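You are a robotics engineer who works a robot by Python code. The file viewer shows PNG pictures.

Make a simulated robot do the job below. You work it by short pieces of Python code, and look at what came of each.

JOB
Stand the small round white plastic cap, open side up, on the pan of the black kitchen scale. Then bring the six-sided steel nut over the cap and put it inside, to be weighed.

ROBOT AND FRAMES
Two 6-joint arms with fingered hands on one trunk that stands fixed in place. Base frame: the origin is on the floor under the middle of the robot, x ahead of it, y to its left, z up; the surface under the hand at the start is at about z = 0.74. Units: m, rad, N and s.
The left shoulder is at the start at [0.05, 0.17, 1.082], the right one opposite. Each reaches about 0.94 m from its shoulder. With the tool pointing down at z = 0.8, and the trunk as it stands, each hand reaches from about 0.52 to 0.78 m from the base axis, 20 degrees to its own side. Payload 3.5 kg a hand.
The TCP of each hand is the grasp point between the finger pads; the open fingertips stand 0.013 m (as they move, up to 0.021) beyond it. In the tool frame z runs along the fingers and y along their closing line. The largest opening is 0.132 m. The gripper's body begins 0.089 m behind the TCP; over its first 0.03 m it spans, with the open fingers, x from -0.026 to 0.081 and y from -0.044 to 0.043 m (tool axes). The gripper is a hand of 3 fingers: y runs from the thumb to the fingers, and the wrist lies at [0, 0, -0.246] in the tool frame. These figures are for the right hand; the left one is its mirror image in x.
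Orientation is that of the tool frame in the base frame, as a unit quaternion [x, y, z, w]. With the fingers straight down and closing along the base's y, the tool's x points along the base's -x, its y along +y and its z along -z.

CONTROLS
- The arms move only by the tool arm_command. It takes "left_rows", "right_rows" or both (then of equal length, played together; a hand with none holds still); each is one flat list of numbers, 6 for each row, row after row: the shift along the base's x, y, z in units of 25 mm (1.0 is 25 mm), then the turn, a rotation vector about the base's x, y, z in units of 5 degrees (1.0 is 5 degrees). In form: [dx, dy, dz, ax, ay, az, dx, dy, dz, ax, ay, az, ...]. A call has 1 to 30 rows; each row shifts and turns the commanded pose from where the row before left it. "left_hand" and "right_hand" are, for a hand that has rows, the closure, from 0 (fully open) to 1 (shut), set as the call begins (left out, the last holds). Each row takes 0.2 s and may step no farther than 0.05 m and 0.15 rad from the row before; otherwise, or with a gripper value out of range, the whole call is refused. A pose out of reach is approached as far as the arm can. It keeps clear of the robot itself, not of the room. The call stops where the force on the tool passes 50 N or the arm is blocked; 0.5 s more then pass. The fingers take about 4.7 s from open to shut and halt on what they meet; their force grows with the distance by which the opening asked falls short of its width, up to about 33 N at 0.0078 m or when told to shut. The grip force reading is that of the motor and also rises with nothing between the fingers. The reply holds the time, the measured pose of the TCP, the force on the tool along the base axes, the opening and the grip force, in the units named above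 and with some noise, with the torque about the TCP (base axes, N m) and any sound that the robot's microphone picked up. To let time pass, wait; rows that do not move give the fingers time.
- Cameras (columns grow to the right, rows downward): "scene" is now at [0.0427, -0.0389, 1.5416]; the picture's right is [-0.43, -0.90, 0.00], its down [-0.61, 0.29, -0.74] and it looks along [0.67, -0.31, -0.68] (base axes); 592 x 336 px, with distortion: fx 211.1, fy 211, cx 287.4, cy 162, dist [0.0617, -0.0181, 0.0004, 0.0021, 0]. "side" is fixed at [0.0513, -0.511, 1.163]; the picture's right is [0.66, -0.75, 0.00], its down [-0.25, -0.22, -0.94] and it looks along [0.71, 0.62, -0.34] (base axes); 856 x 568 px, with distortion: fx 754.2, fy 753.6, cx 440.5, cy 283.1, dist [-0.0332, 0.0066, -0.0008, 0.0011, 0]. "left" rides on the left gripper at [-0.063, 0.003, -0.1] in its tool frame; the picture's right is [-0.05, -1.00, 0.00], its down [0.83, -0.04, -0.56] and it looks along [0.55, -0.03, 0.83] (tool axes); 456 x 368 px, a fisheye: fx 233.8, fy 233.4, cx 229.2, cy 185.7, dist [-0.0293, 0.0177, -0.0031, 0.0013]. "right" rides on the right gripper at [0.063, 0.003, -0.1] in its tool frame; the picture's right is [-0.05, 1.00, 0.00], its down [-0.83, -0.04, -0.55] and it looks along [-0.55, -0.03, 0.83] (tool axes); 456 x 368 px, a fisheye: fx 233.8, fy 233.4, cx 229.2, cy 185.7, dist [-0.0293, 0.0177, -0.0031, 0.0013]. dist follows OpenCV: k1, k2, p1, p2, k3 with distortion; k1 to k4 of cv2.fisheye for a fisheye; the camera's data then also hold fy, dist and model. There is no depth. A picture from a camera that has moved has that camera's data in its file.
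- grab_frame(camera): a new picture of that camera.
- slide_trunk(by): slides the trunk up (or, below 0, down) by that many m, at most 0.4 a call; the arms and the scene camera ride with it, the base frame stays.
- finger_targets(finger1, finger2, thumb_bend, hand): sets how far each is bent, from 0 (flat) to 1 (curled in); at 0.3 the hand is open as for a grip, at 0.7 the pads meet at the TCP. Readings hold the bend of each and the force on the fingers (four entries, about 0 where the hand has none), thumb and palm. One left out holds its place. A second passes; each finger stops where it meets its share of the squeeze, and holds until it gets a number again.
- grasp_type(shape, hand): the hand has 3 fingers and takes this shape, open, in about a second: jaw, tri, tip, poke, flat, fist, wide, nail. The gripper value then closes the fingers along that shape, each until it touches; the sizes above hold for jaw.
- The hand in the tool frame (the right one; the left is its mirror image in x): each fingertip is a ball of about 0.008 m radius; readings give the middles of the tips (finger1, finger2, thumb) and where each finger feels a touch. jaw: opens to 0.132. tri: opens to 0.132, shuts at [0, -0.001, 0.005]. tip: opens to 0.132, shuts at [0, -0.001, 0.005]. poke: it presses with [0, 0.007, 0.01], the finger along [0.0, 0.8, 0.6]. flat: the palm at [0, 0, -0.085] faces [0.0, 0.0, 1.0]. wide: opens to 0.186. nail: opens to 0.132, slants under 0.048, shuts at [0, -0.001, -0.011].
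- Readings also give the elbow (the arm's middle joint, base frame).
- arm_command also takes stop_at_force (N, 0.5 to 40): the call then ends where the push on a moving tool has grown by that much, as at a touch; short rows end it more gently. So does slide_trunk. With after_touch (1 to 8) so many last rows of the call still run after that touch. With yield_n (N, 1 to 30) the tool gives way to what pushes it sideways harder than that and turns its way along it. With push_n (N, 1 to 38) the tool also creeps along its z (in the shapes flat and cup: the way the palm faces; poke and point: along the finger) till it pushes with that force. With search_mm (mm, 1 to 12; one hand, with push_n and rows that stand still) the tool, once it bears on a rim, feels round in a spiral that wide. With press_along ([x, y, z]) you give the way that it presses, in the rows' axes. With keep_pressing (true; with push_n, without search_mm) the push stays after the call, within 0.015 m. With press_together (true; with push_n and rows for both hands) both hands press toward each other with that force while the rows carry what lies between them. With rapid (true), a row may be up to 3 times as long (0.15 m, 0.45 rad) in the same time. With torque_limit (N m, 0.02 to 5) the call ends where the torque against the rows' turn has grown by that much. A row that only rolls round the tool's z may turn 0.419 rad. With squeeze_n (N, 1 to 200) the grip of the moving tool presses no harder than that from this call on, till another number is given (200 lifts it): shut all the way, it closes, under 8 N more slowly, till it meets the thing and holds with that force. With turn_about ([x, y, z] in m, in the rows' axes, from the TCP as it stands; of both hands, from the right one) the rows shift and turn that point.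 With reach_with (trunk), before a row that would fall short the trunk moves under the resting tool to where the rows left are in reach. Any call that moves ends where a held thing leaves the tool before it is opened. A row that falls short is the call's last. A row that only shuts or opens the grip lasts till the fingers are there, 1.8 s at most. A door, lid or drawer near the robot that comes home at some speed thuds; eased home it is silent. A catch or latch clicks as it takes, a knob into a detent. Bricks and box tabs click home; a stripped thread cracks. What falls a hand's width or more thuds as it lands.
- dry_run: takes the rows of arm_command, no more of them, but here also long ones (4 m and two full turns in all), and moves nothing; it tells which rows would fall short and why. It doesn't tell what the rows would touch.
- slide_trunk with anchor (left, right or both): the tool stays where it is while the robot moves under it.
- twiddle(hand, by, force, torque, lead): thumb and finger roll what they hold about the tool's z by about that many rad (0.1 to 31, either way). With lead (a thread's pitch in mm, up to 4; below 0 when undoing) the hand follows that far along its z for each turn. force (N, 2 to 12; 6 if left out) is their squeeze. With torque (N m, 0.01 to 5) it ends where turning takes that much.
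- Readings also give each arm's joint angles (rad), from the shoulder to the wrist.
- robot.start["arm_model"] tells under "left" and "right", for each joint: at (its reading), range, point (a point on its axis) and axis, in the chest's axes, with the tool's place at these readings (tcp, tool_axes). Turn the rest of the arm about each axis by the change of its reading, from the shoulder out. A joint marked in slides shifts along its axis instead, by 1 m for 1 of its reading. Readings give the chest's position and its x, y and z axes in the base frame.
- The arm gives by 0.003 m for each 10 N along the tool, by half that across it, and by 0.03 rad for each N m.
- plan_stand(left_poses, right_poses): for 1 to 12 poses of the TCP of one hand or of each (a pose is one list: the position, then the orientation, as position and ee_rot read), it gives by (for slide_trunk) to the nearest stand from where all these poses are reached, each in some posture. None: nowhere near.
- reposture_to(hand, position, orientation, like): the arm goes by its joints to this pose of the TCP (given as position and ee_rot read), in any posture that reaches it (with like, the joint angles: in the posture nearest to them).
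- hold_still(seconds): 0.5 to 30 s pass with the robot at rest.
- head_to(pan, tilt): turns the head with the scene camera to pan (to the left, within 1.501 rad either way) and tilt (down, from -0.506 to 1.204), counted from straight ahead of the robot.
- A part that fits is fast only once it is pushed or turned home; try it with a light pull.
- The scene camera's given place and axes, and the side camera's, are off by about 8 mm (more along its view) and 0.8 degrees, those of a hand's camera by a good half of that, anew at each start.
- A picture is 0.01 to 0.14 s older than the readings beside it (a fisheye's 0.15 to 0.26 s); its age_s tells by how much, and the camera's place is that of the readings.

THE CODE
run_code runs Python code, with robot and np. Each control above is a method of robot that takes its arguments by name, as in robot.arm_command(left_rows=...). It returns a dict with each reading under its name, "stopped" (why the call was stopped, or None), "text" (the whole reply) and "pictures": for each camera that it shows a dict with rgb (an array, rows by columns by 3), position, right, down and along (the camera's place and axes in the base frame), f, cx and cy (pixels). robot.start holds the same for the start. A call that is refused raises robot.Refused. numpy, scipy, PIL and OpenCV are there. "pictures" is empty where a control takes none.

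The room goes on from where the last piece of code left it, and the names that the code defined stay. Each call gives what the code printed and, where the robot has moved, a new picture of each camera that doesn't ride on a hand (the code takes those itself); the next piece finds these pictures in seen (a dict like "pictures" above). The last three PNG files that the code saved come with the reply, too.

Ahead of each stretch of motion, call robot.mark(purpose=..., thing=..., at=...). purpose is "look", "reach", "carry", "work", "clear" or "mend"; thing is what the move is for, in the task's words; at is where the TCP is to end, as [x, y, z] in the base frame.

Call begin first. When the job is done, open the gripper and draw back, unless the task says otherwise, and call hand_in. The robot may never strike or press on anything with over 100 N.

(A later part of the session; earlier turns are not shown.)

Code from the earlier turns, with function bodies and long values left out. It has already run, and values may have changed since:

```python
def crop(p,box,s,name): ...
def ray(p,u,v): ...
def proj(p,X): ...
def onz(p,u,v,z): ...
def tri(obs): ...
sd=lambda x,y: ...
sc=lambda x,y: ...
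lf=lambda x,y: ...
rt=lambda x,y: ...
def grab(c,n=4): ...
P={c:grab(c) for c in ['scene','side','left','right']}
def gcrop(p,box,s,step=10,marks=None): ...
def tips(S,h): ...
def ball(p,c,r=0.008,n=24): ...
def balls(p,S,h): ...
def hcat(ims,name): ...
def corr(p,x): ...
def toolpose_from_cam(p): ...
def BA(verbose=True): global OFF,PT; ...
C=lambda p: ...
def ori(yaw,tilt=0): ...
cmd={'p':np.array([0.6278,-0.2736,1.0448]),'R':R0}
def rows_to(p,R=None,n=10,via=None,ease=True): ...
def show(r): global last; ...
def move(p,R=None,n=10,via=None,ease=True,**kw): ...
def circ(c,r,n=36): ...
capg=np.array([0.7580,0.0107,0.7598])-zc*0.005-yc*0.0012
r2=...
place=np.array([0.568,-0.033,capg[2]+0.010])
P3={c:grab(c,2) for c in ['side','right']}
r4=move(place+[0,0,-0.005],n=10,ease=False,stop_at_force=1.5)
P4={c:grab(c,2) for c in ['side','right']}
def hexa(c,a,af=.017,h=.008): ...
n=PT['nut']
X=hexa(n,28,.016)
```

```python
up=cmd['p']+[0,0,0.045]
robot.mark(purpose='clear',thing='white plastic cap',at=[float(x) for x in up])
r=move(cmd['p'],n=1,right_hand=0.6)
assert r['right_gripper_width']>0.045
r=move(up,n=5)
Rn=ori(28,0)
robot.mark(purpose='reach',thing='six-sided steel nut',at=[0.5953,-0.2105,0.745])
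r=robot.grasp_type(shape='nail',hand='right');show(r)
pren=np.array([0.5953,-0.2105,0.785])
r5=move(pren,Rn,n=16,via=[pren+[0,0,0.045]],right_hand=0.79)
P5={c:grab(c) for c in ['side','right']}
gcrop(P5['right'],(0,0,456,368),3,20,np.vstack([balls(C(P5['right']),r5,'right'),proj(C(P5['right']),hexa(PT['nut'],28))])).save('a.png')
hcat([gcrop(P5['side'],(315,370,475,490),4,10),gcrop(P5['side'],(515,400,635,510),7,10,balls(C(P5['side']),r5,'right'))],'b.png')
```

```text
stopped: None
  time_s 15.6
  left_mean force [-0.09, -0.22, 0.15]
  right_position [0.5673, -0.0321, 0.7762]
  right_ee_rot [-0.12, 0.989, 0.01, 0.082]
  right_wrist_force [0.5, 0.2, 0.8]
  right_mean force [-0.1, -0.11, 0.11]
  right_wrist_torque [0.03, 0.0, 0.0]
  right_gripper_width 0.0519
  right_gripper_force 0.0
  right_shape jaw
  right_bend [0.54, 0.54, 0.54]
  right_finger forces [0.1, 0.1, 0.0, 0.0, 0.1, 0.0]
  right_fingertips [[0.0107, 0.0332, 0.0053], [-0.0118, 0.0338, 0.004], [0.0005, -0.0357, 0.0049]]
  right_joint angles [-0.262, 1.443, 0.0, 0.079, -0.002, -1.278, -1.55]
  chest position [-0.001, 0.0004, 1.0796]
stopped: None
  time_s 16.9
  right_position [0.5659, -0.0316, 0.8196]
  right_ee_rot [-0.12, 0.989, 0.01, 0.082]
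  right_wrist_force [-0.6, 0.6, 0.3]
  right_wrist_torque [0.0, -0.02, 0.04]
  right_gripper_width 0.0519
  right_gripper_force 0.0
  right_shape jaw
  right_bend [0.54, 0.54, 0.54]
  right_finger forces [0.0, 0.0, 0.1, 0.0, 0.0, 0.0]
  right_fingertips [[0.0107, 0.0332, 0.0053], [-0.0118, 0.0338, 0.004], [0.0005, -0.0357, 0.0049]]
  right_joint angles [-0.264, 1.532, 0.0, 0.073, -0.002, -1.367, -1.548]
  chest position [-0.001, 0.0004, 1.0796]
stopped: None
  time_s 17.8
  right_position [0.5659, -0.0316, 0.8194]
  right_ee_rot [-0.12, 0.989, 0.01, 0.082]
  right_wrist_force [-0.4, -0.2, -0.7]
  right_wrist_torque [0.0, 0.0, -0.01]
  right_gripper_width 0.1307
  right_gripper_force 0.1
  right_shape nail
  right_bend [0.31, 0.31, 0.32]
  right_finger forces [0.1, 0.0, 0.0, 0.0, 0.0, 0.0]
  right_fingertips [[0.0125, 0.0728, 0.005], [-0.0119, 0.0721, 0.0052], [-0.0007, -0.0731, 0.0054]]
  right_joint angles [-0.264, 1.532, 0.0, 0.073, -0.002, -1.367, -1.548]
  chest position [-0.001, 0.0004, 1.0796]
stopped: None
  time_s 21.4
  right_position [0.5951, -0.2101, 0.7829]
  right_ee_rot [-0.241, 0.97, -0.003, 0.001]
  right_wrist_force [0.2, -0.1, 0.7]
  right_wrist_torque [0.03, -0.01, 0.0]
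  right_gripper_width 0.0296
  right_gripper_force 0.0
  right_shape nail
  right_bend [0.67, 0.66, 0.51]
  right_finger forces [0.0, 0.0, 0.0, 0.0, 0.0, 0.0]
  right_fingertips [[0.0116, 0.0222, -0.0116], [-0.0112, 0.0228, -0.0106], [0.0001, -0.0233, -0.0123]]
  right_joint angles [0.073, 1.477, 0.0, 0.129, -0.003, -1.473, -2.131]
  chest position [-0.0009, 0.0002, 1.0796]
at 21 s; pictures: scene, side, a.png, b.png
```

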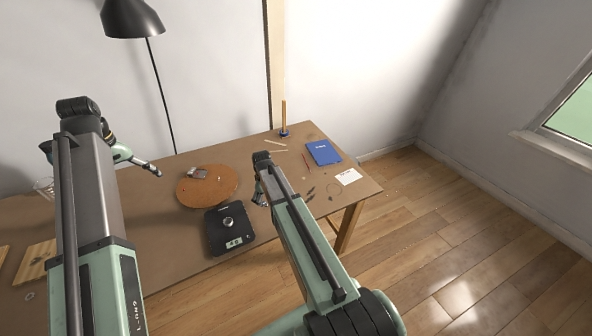

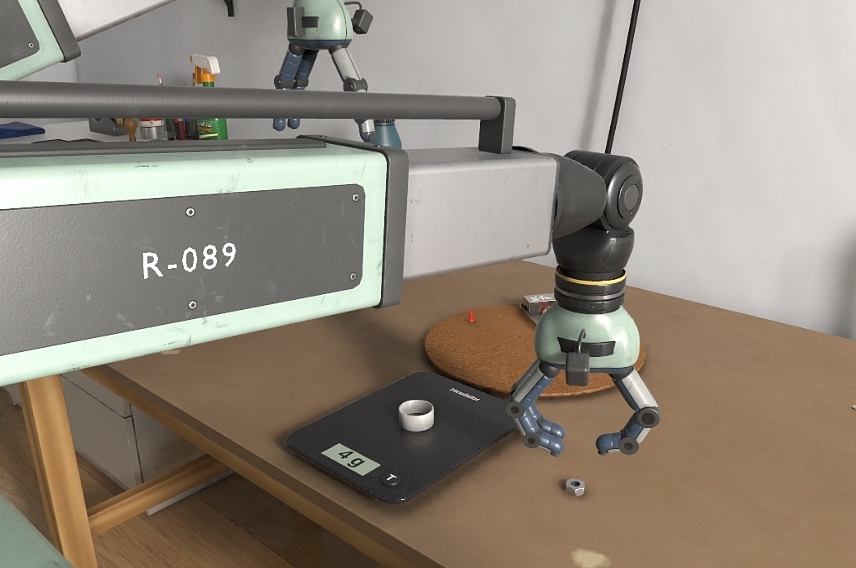

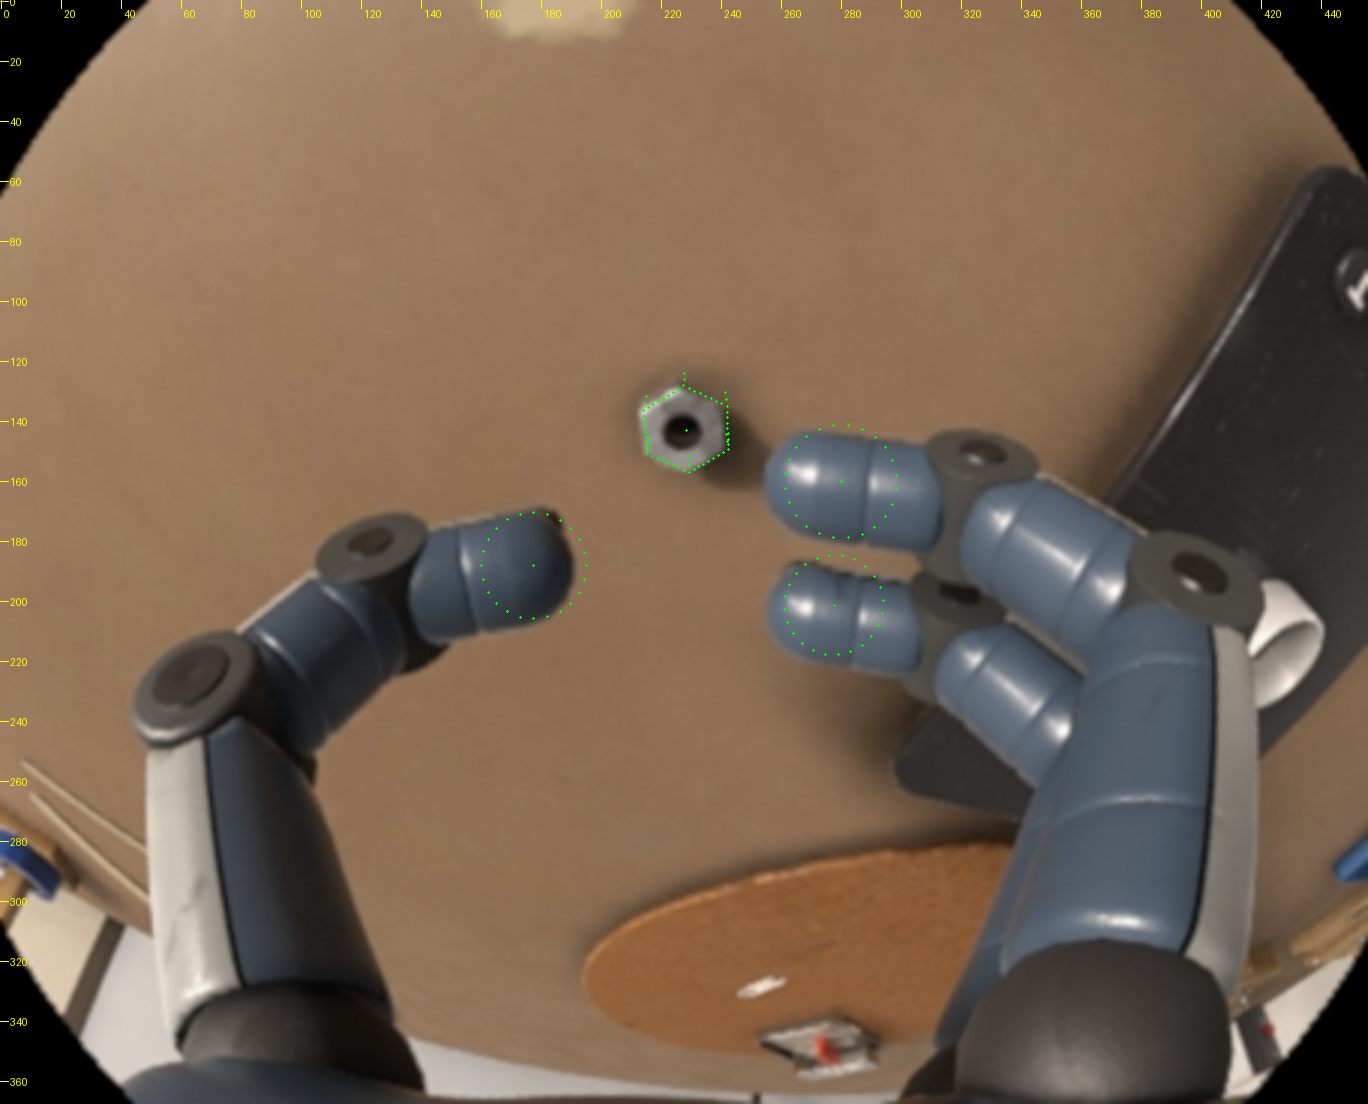

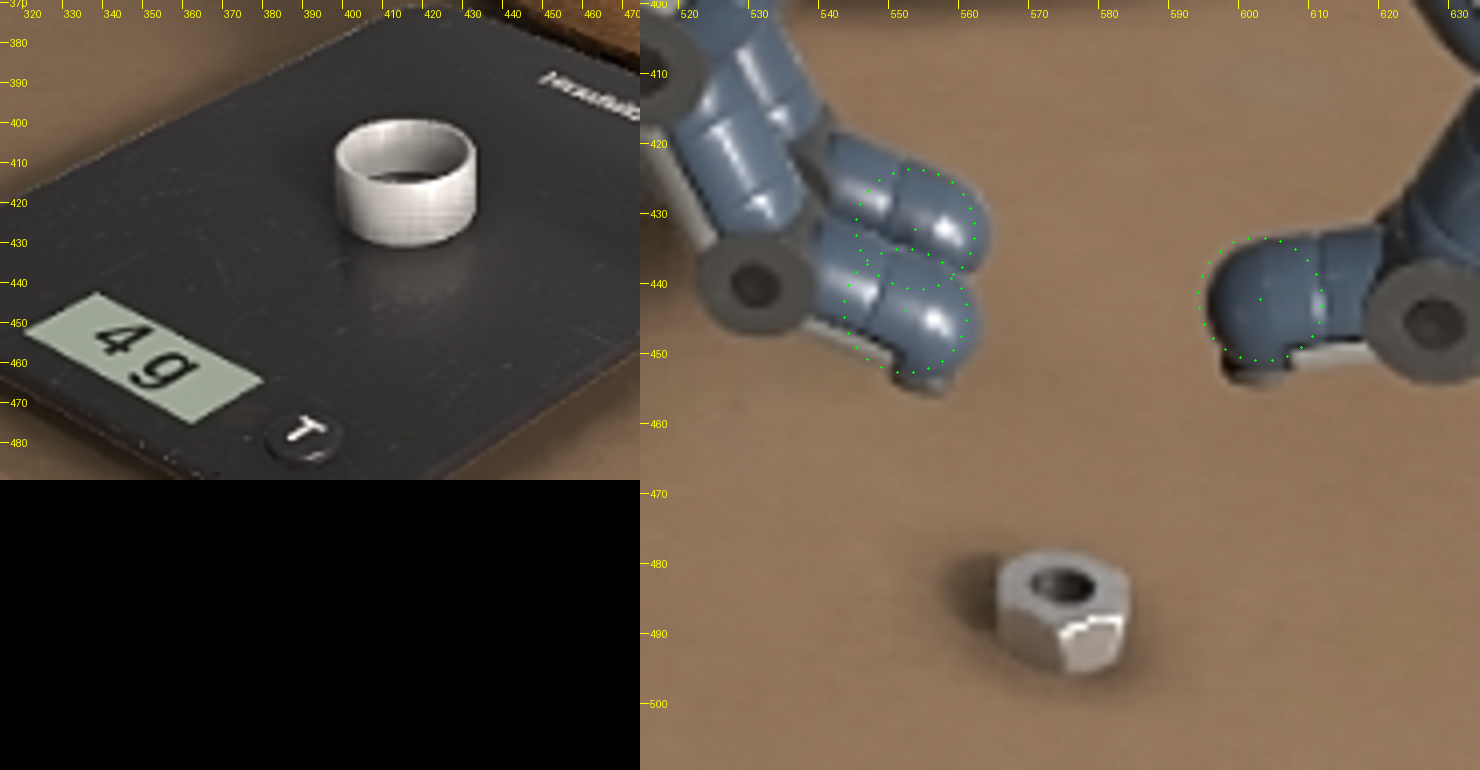

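```python
nq=onz(C(P5['right']),226.8,143.3,0.7478);print(nq)
cmd['p']=np.array([0.5951,-0.2101,0.7831])
ng=np.array([nq[0],nq[1],0.7445])
robot.mark(purpose='reach',thing='six-sided steel nut',at=[float(nq[0]),float(nq[1]),0.740])
r=move(ng,n=6,stop_at_force=3)
r6=move(cmd['p'],n=4,push_n=3)
P6={c:grab(c,2) for c in ['side','right']}
hcat([gcrop(P6['side'],(515,430,635,530),6,10),gcrop(P6['right'],(130,100,330,250),4,20)],'a.png')
```

```text
[ 0.59587178 -0.21133993  0.7478    ]
stopped: None
  time_s 23.5
  right_position [0.5949, -0.212, 0.7445]
  right_ee_rot [-0.241, 0.97, -0.003, 0.001]
  right_wrist_force [-1.0, 0.2, -0.3]
  right_wrist_torque [-0.01, 0.01, -0.02]
  right_gripper_width 0.0296
  right_gripper_force 0.0
  right_shape nail
  right_bend [0.67, 0.66, 0.51]
  right_finger forces [0.0, 0.1, 0.1, 0.0, 0.0, 0.0]
  right_fingertips [[0.0116, 0.0222, -0.0116], [-0.0112, 0.0228, -0.0106], [0.0001, -0.0233, -0.0123]]
  right_joint angles [0.075, 1.408, 0.0, 0.133, -0.003, -1.405, -2.133]
  chest position [-0.0009, 0.0002, 1.0796]
stopped: None
  time_s 24.6
  left_mean force [0.03, 0.35, 0.11]
  right_position [0.5949, -0.2122, 0.7414]
  right_ee_rot [-0.241, 0.97, -0.003, 0.001]
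  right_wrist_force [0.1, 0.0, -0.2]
  right_mean force [0.14, 0.13, -0.09]
  right_wrist_torque [-0.01, 0.0, 0.02]
  right_gripper_width 0.0296
  right_gripper_force 0.1
  right_shape nail
  right_bend [0.67, 0.66, 0.51]
  right_finger forces [0.1, 0.1, 0.0, 0.0, 0.0, 0.0]
  right_fingertips [[0.0116, 0.0222, -0.0116], [-0.0112, 0.0228, -0.0106], [0.0001, -0.0233, -0.0123]]
  right_joint angles [0.075, 1.401, 0.0, 0.134, -0.003, -1.398, -2.133]
  chest position [-0.0009, 0.0002, 1.0796]
at 25 s; pictures: scene, side, a.png
```

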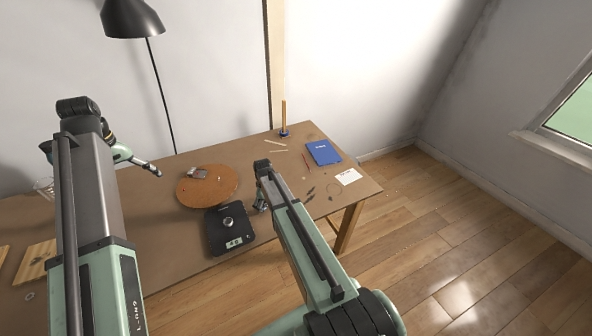

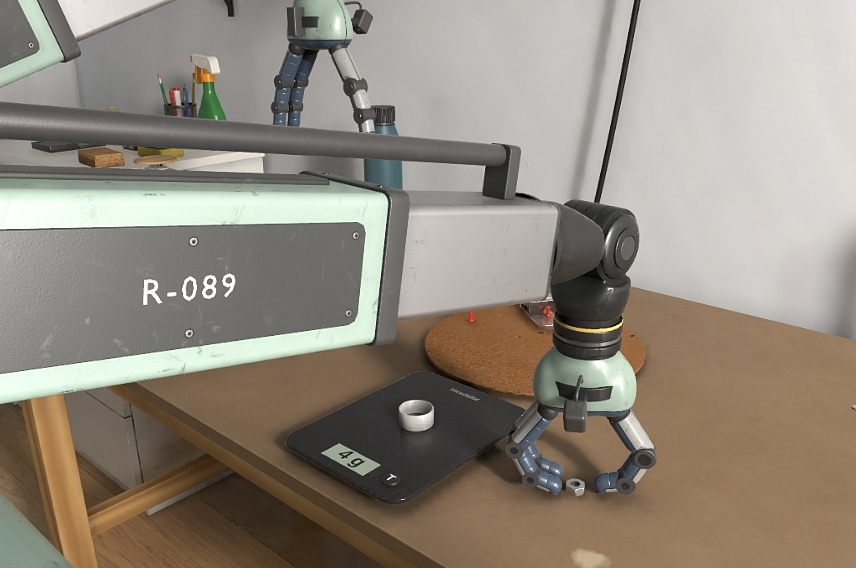

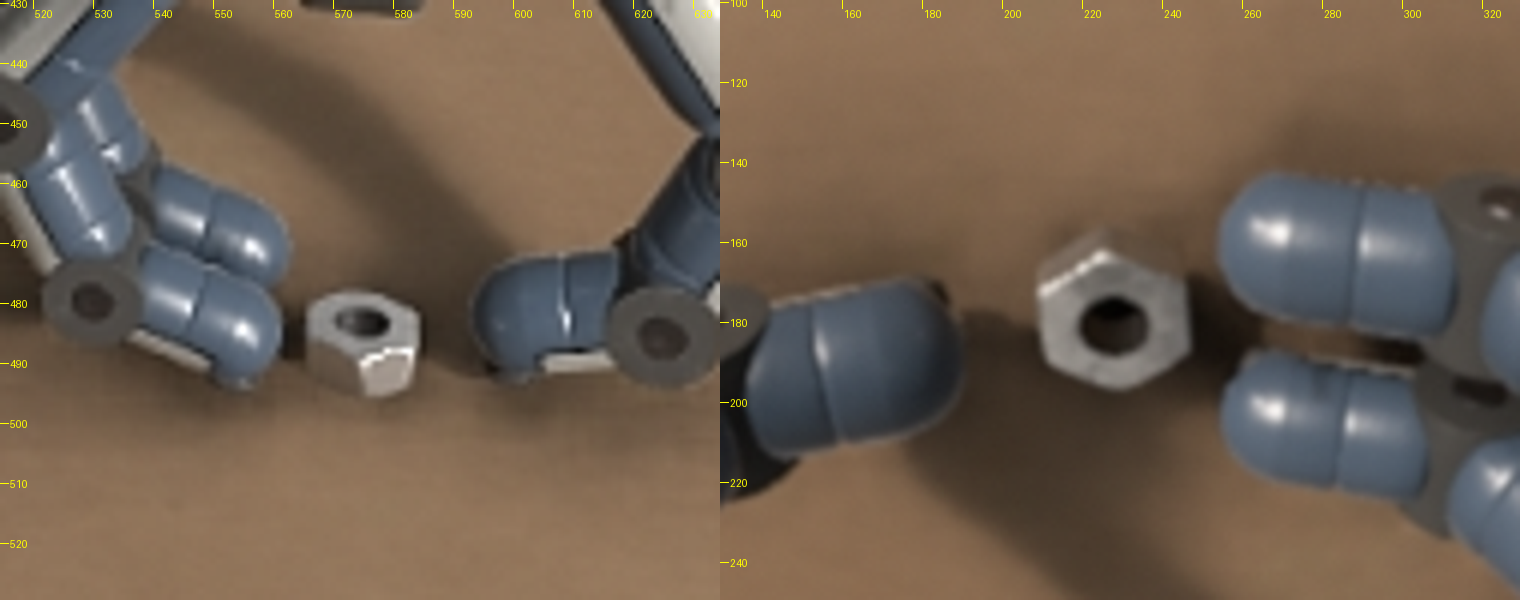

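```python
r=move(cmd['p'],n=8,push_n=3)
if r['right_wrist_force'][2]>1.5 or r['right_mean force'][2]>1.0:
    r7=move(cmd['p'],n=8,push_n=3,right_hand=1.0,squeeze_n=5)
P7={c:grab(c,2) for c in ['side','right']}
hcat([gcrop(P7['side'],(515,430,635,530),6,10),gcrop(P7['right'],(130,100,330,250),4,20)],'a.png')
```

```text
stopped: None
  time_s 26.7
  left_mean force [-0.06, 0.11, -0.05]
  right_position [0.5935, -0.2119, 0.7369]
  right_ee_rot [-0.241, 0.97, -0.002, 0.001]
  right_wrist_force [-0.2, -0.1, 3.4]
  right_mean force [-0.08, 0.15, 1.87]
  right_wrist_torque [0.02, 0.01, 0.02]
  right_gripper_width 0.028
  right_gripper_force 0.0
  right_shape nail
  right_bend [0.67, 0.67, 0.5]
  right_finger forces [1.1, 1.9, 0.0, 0.0, 0.1, 0.1]
  right_fingertips [[0.0116, 0.0222, -0.0116], [-0.0112, 0.0228, -0.0106], [0.0001, -0.0233, -0.0123]]
  right_touch [[0.0121, 0.0184, -0.0027], [-0.0113, 0.0183, -0.0028], None]
  right_joint angles [0.075, 1.393, 0.0, 0.134, -0.003, -1.391, -2.135]
  chest position [-0.0012, 0.0003, 1.0796]
stopped: None
  time_s 29.9
  left_mean force [-0.1, 0.21, -0.17]
  right_position [0.5938, -0.2118, 0.7366]
  right_ee_rot [-0.241, 0.97, -0.002, 0.001]
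  right_wrist_force [-0.7, 0.1, 2.2]
  right_mean force [-0.21, 0.36, 2.94]
  right_wrist_torque [0.05, 0.0, -0.02]
  right_gripper_width 0.0075
  right_gripper_force 4.8
  right_shape nail
  right_bend [0.75, 0.73, 0.56]
  right_finger forces [3.0, 4.4, 0.0, 0.0, 4.6, 0.1]
  right_fingertips [[0.0125, 0.0083, -0.0116], [-0.0118, 0.0123, -0.0118], [-0.0005, -0.0142, -0.0126]]
  right_touch [[0.0069, 0.0035, -0.0078], [-0.0076, 0.0095, -0.0058], [-0.0004, -0.0083, -0.0116]]
  right_joint angles [0.075, 1.393, 0.0, 0.134, -0.003, -1.389, -2.133]
  chest position [-0.0011, 0.0002, 1.0796]
at 30 s; pictures: scene, side, a.png
```

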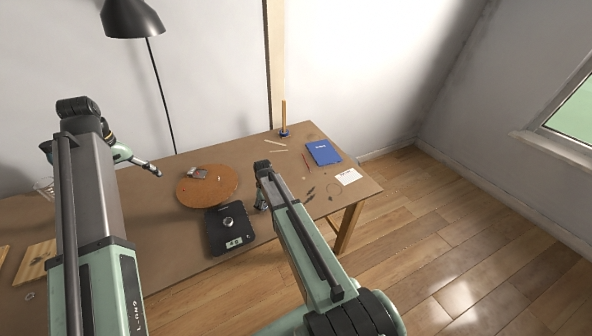

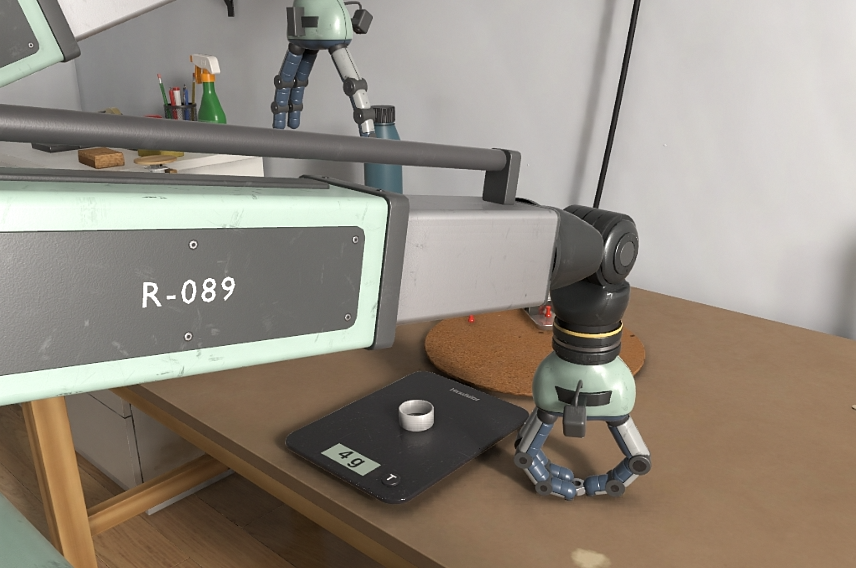

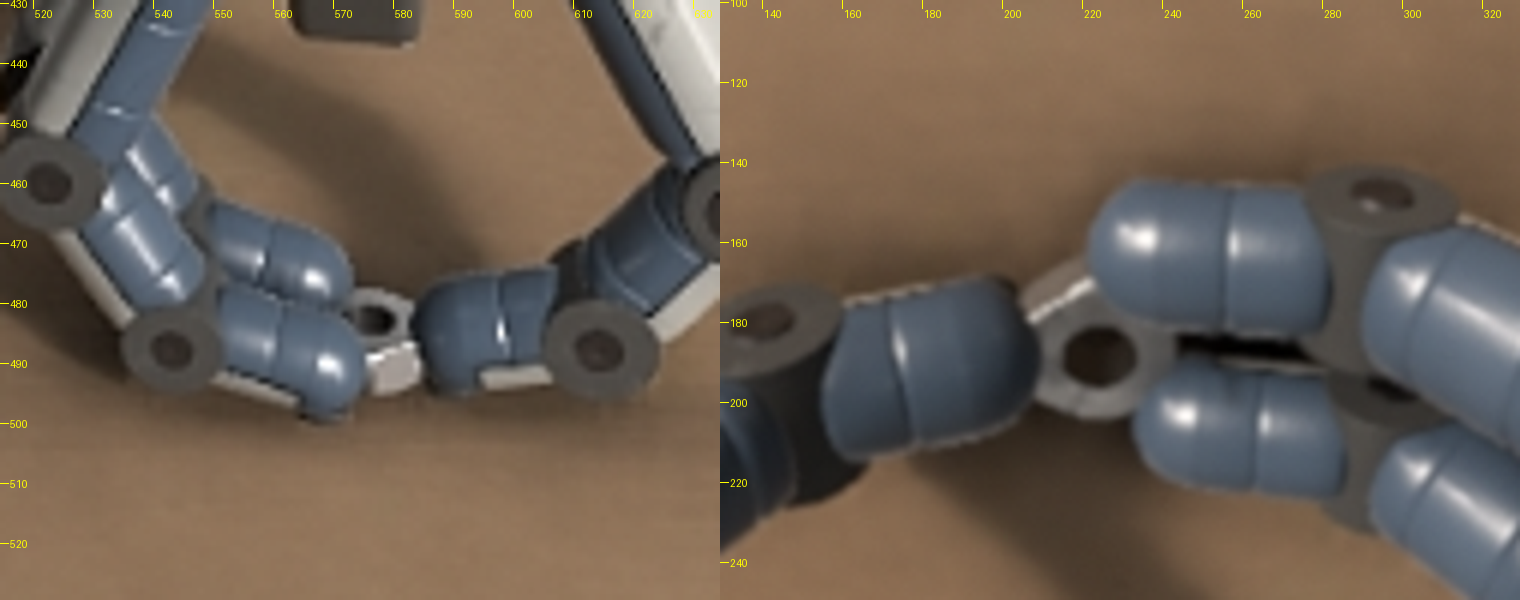

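```python
cmd['p']=np.array(r7['right_position'])
capS=onz(C(P7['side']),415.9,407.2,0.7765);print('cap by side',capS)
capK=PT['cap']+np.array(r4['right_position'])-np.array(r2['right_position']);print('cap by arm',capK)
robot.mark(purpose='carry',thing='six-sided steel nut',at=[float(capK[0]),float(capK[1]),0.775])
r8=move(cmd['p']+[0,0,0.04],n=5,ease=False)
P8={c:grab(c,3) for c in ['side','right']}
hcat([gcrop(P8['side'],(515,390,635,510),6,10),gcrop(P8['right'],(170,130,290,240),7,10)],'a.png')
X=np.vstack([circ(capK,.0185),circ(capK-[0,0,.018],.0185)])
hcat([gcrop(P8['side'],(392,392,440,438),14,5,proj(C(P8['side']),X)),gcrop(P4['right'],(180,115,275,210),7,10,proj(C(P4['right']),X))],'b.png')
```

```text
cap by side [ 0.56690573 -0.03159536  0.7765    ]
cap by arm [ 0.56729984 -0.03005036  0.77653778]
stopped: None
  time_s 31.4
  right_position [0.5951, -0.2115, 0.7744]
  right_ee_rot [-0.241, 0.97, -0.003, 0.001]
  right_wrist_force [-0.6, 0.3, 0.4]
  right_wrist_torque [-0.03, 0.01, -0.03]
  right_gripper_width 0.0069
  right_gripper_force 3.4
  right_shape nail
  right_bend [0.74, 0.73, 0.57]
  right_finger forces [3.0, 3.0, 0.0, 0.0, 3.6, 0.0]
  right_fingertips [[0.0125, 0.0083, -0.0116], [-0.0118, 0.0123, -0.0118], [-0.0005, -0.0142, -0.0126]]
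  right_touch [[0.0067, 0.0033, -0.0069], [-0.0057, 0.0081, -0.0071], [-0.0009, -0.0086, -0.0105]]
  right_joint angles [0.075, 1.461, 0.0, 0.129, -0.003, -1.457, -2.133]
  chest position [-0.0009, 0.0002, 1.0796]
at 31 s; pictures: scene, side, a.png, b.png
```

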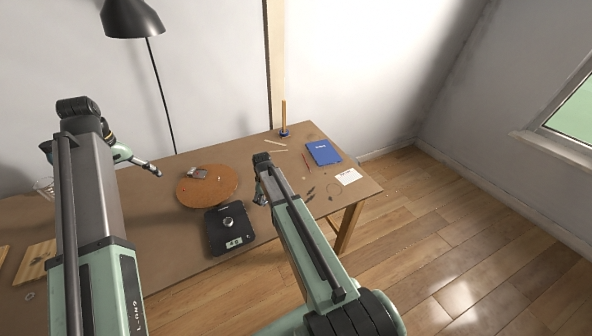

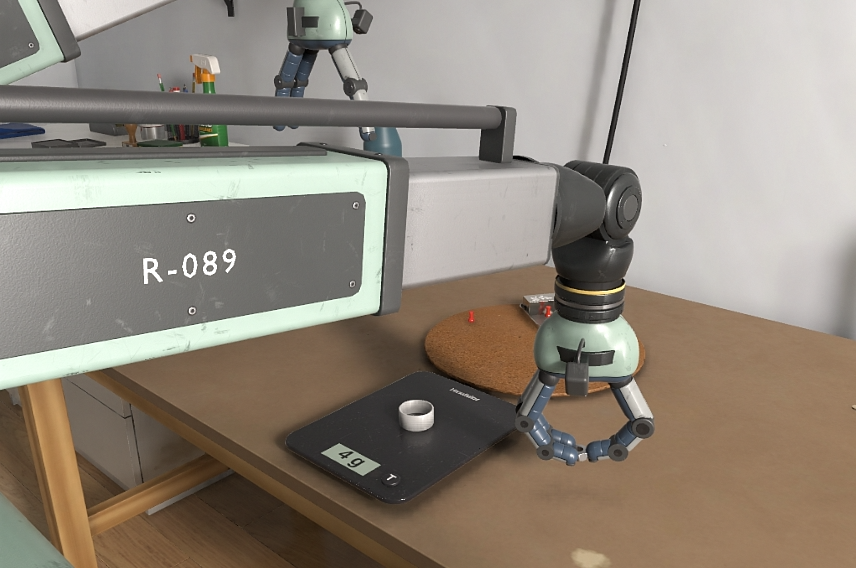

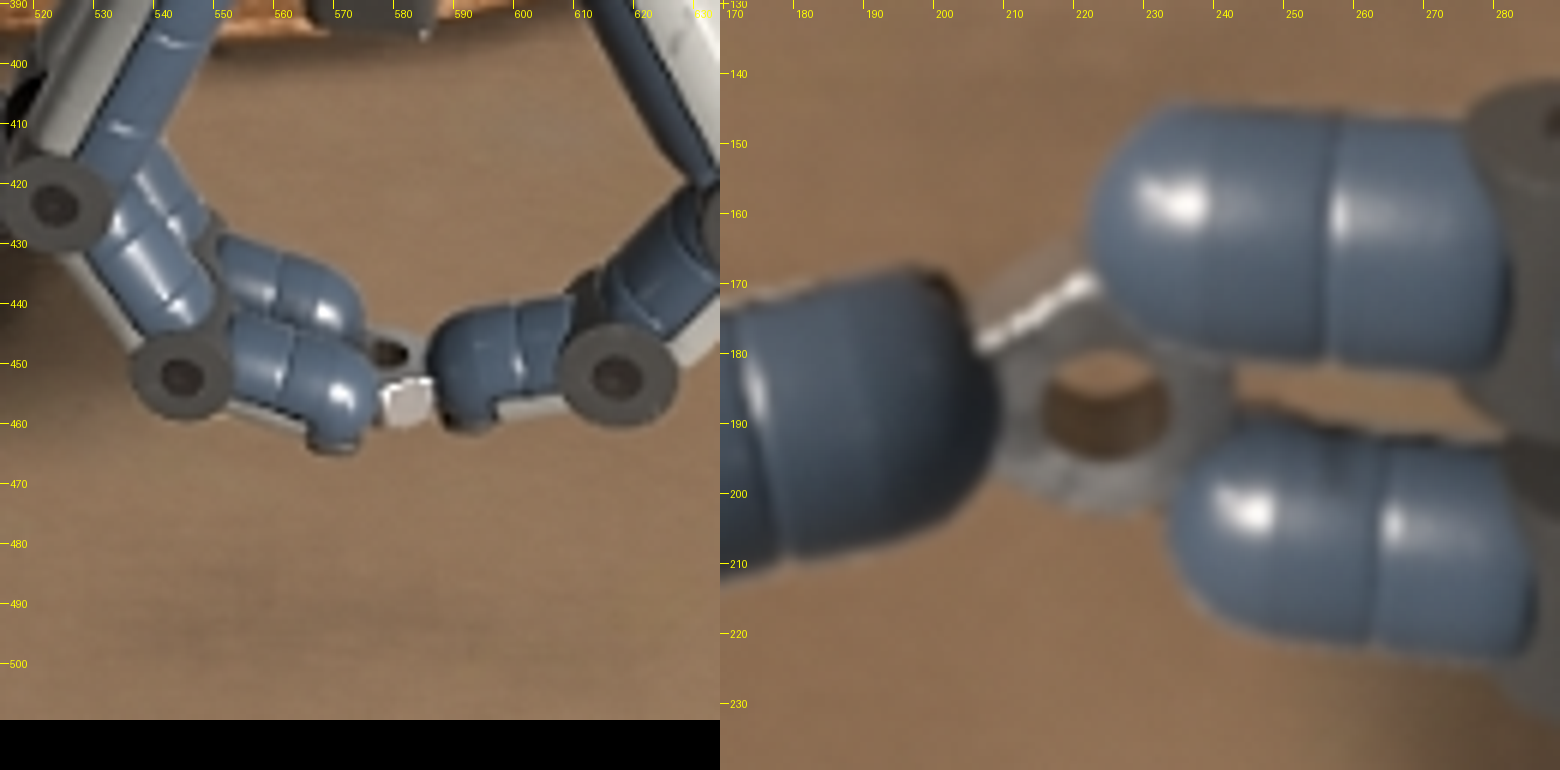

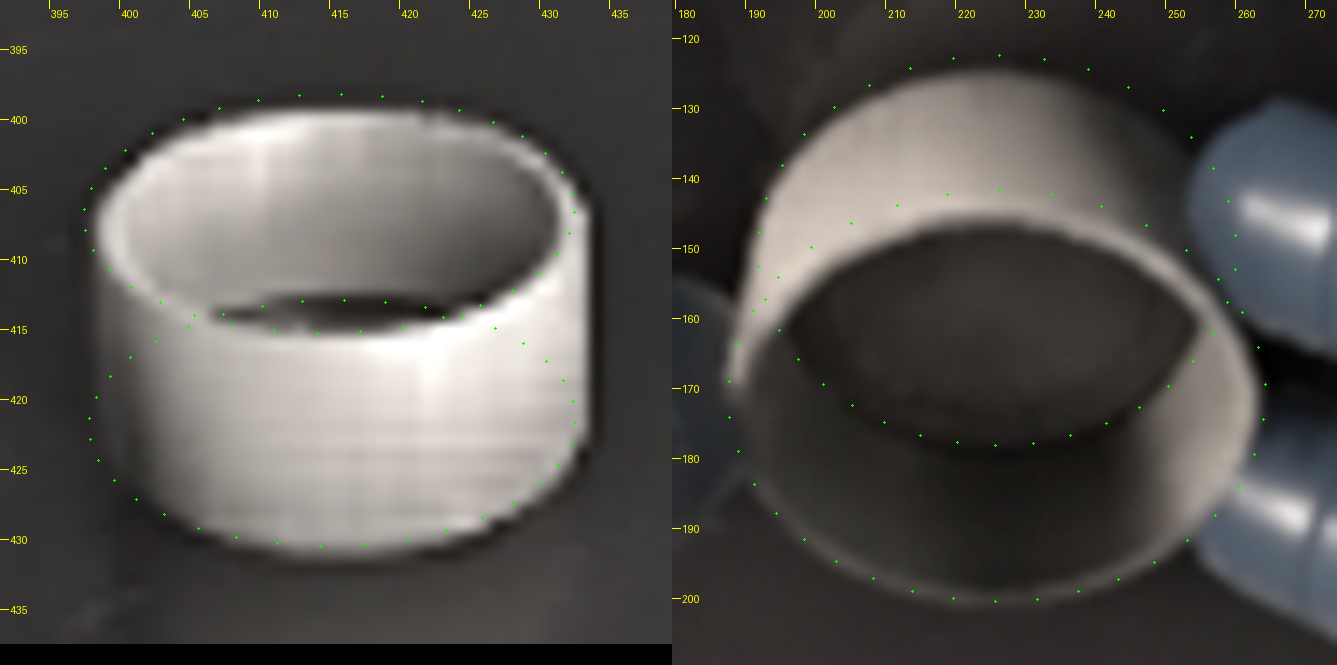

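```python
p8=np.array(r8['right_position'])
noff=onz(C(P8['right']),224.3,187.7,p8[2]+0.011)-p8;print(noff,tri([(C(P8['right']),224.3,187.7),(C(P8['side']),577.7,448.3)])[0]-p8)
cmd['p']=p8.copy()
capc=np.array([0.5676,-0.031,0.776])
over=np.array([capc[0]-noff[0],capc[1]-noff[1],0.786])
robot.mark(purpose='carry',thing='six-sided steel nut',at=[float(over[0]),float(over[1]),0.775])
r9=move(over,n=14,via=[p8+[0,0.01,0.04],over+[0,-0.01,0.035]])
P9={c:grab(c,3) for c in ['side','right']}
X=np.vstack([circ(capc,.0185),circ(capc-[0,0,.018],.0185)])
hcat([gcrop(P9['side'],(365,350,465,445),7,10,proj(C(P9['side']),X)),gcrop(P9['right'],(165,110,290,230),6,10,proj(C(P9['right']),X))],'a.png')
```

```text
[0.00285758 0.00097364 0.011     ] [0.0034 0.0019 0.0095]
stopped: None
  time_s 34.5
  right_position [0.5632, -0.0324, 0.7887]
  right_ee_rot [-0.241, 0.971, 0.002, -0.001]
  right_wrist_force [0.1, 0.6, 0.4]
  right_wrist_torque [0.05, 0.01, 0.01]
  right_gripper_width 0.0068
  right_gripper_force 3.0
  right_shape nail
  right_bend [0.74, 0.73, 0.57]
  right_finger forces [2.4, 3.1, 0.0, 0.0, 3.0, 0.1]
  right_fingertips [[0.0125, 0.0087, -0.0102], [-0.0118, 0.0123, -0.0118], [-0.0005, -0.0142, -0.0126]]
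  right_touch [[0.0063, 0.0049, -0.0083], [-0.0059, 0.0075, -0.0074], [-0.0002, -0.0068, -0.0103]]
  right_joint angles [-0.258, 1.484, 0.0, 0.113, 0.005, -1.484, -1.799]
  chest position [-0.0009, 0.0004, 1.0796]
at 34 s; pictures: scene, side, a.png
```

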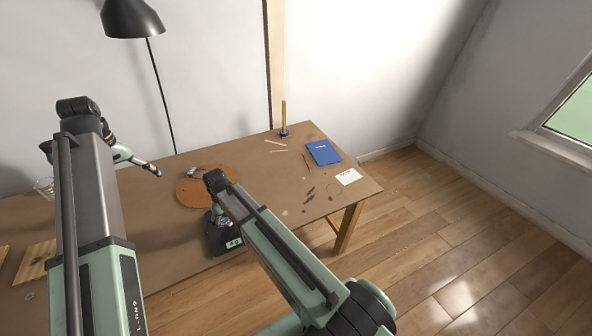

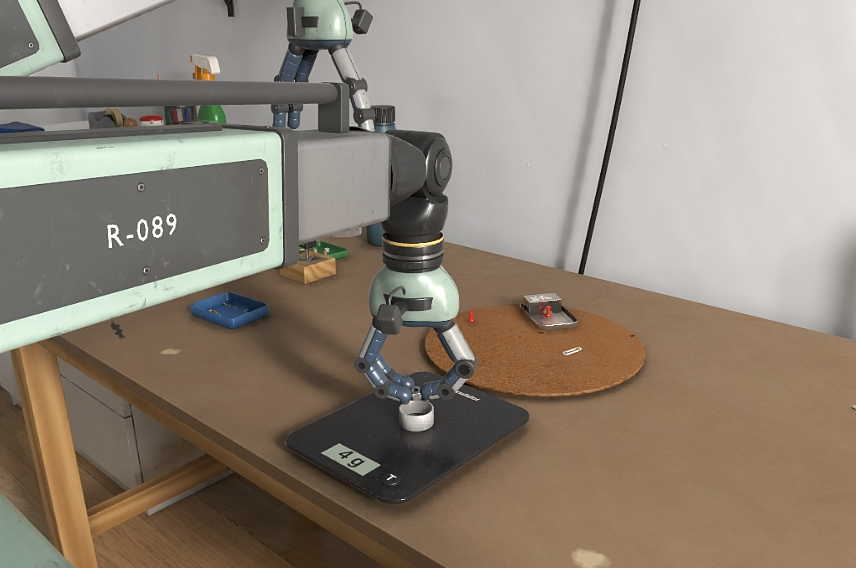

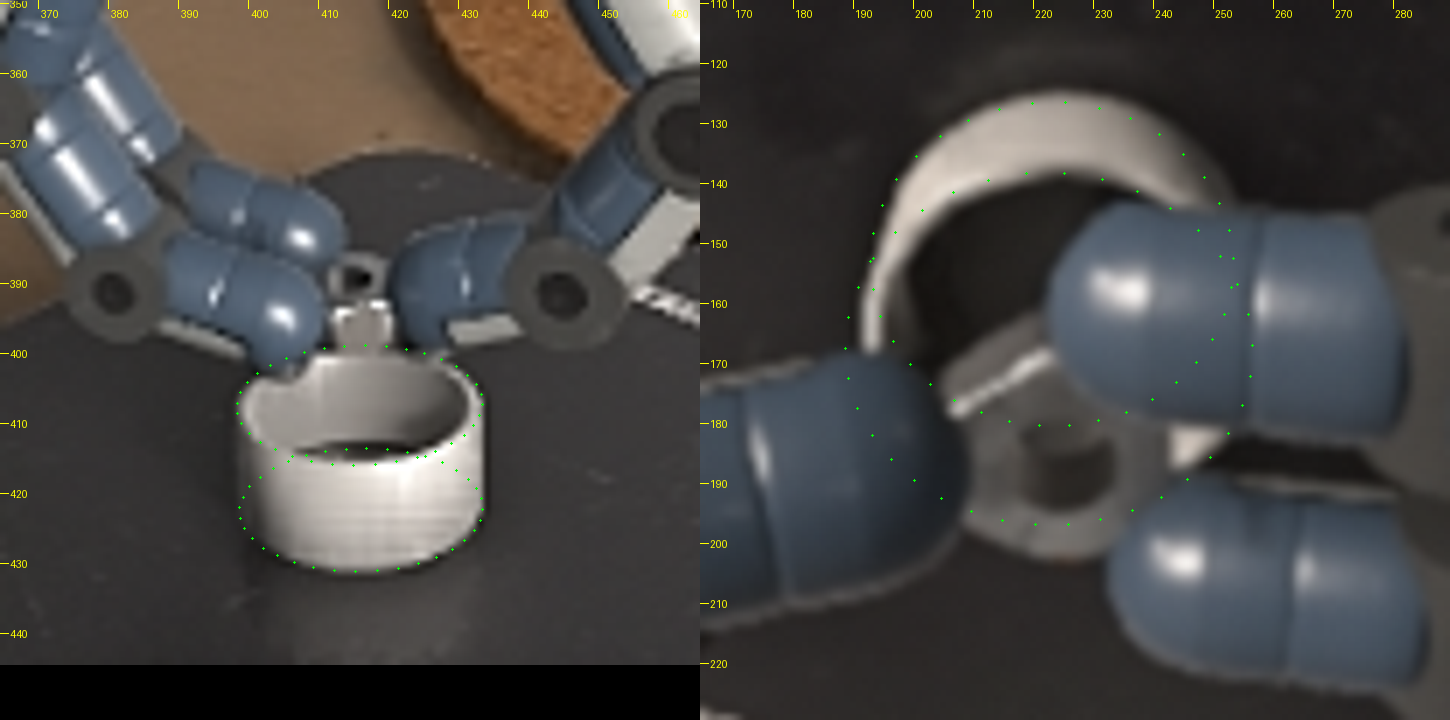

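```python
print(tri([(C(P9['right']),225.3,187.3),(C(P9['side']),414.3,389)]))
cmd['p']=np.array(r9['right_position'])
r10=move([0.5640,-0.0324,0.7745],n=5,stop_at_force=1.5)
P10={c:grab(c,3) for c in ['side','right']}
hcat([gcrop(P10['side'],(320,365,465,480),6,10,proj(C(P10['side']),X)),gcrop(P10['right'],(165,110,290,230),6,10,proj(C(P10['right']),X))],'a.png')
```

```text
(array([ 0.5639, -0.0316,  0.7989]), [0.0007, 0.0007])
stopped: None
  time_s 35.8
  right_position [0.5643, -0.033, 0.7749]
  right_ee_rot [-0.241, 0.971, 0.002, -0.001]
  right_wrist_force [0.2, 0.8, -0.2]
  right_wrist_torque [0.02, 0.01, 0.02]
  right_gripper_width 0.0068
  right_gripper_force 4.1
  right_shape nail
  right_bend [0.74, 0.73, 0.57]
  right_finger forces [2.4, 3.2, 0.1, 0.0, 3.0, 0.0]
  right_fingertips [[0.0125, 0.0087, -0.0102], [-0.0118, 0.0123, -0.0118], [-0.0005, -0.0142, -0.0126]]
  right_touch [[0.0064, 0.0051, -0.0086], [-0.0053, 0.0073, -0.0064], [0.0002, -0.0073, -0.0106]]
  right_joint angles [-0.258, 1.457, 0.0, 0.115, 0.005, -1.457, -1.799]
  chest position [-0.0009, 0.0004, 1.0796]
at 36 s; pictures: scene, side, a.png
```

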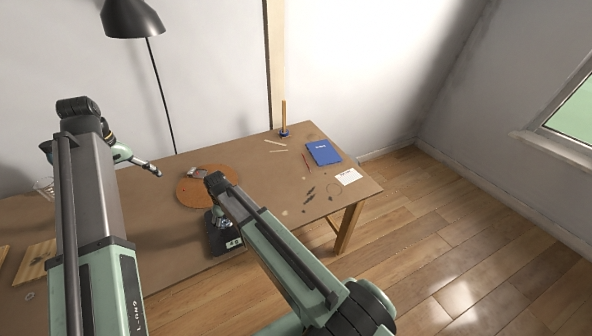

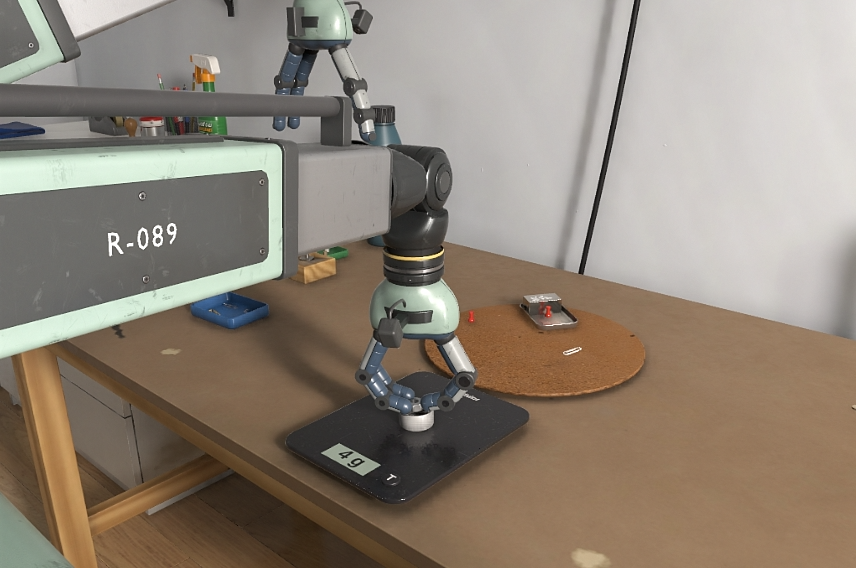

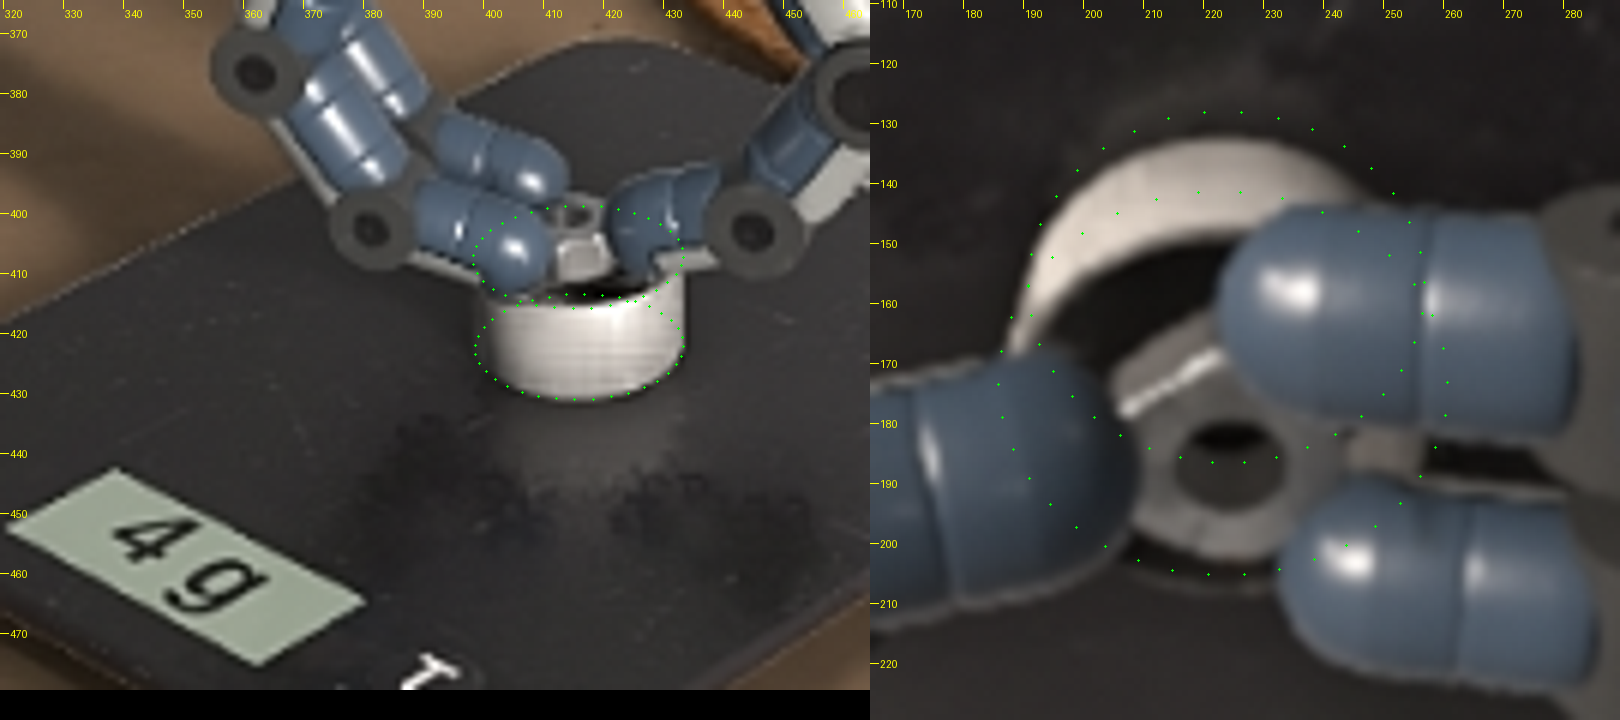

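```python
robot.mark(purpose='clear',thing='six-sided steel nut',at=[float(x) for x in cmd['p']])
r11=move(cmd['p'],n=1,right_hand=0.8)
print([l for l in r11['text'].split('\n') if 'sound' in l or 'hear' in l])
P11={c:grab(c,3) for c in ['side','right']}
hcat([gcrop(P11['side'],(320,365,465,480),6,10),gcrop(P11['right'],(165,110,290,230),6,10)],'a.png')
```

```text
stopped: None
  time_s 37.1
  left_mean force [0.19, -0.03, -0.06]
  right_position [0.5644, -0.0331, 0.775]
  right_ee_rot [-0.241, 0.971, 0.002, -0.001]
  right_wrist_force [0.0, 0.2, -0.6]
  right_mean force [0.01, 0.34, 0.05]
  right_wrist_torque [0.02, 0.01, -0.02]
  right_gripper_width 0.0268
  right_gripper_force 0.0
  right_shape nail
  right_bend [0.67, 0.67, 0.51]
  right_finger forces [0.0, 0.0, 0.0, 0.0, 0.0, 0.0]
  right_fingertips [[0.0126, 0.0213, -0.0105], [-0.0123, 0.0208, -0.0115], [0.0003, -0.0232, -0.0118]]
  right_joint angles [-0.258, 1.457, 0.0, 0.115, 0.005, -1.457, -1.799]
  chest position [-0.0009, 0.0004, 1.0796]
[]
at 37 s; pictures: scene, side, a.png
```

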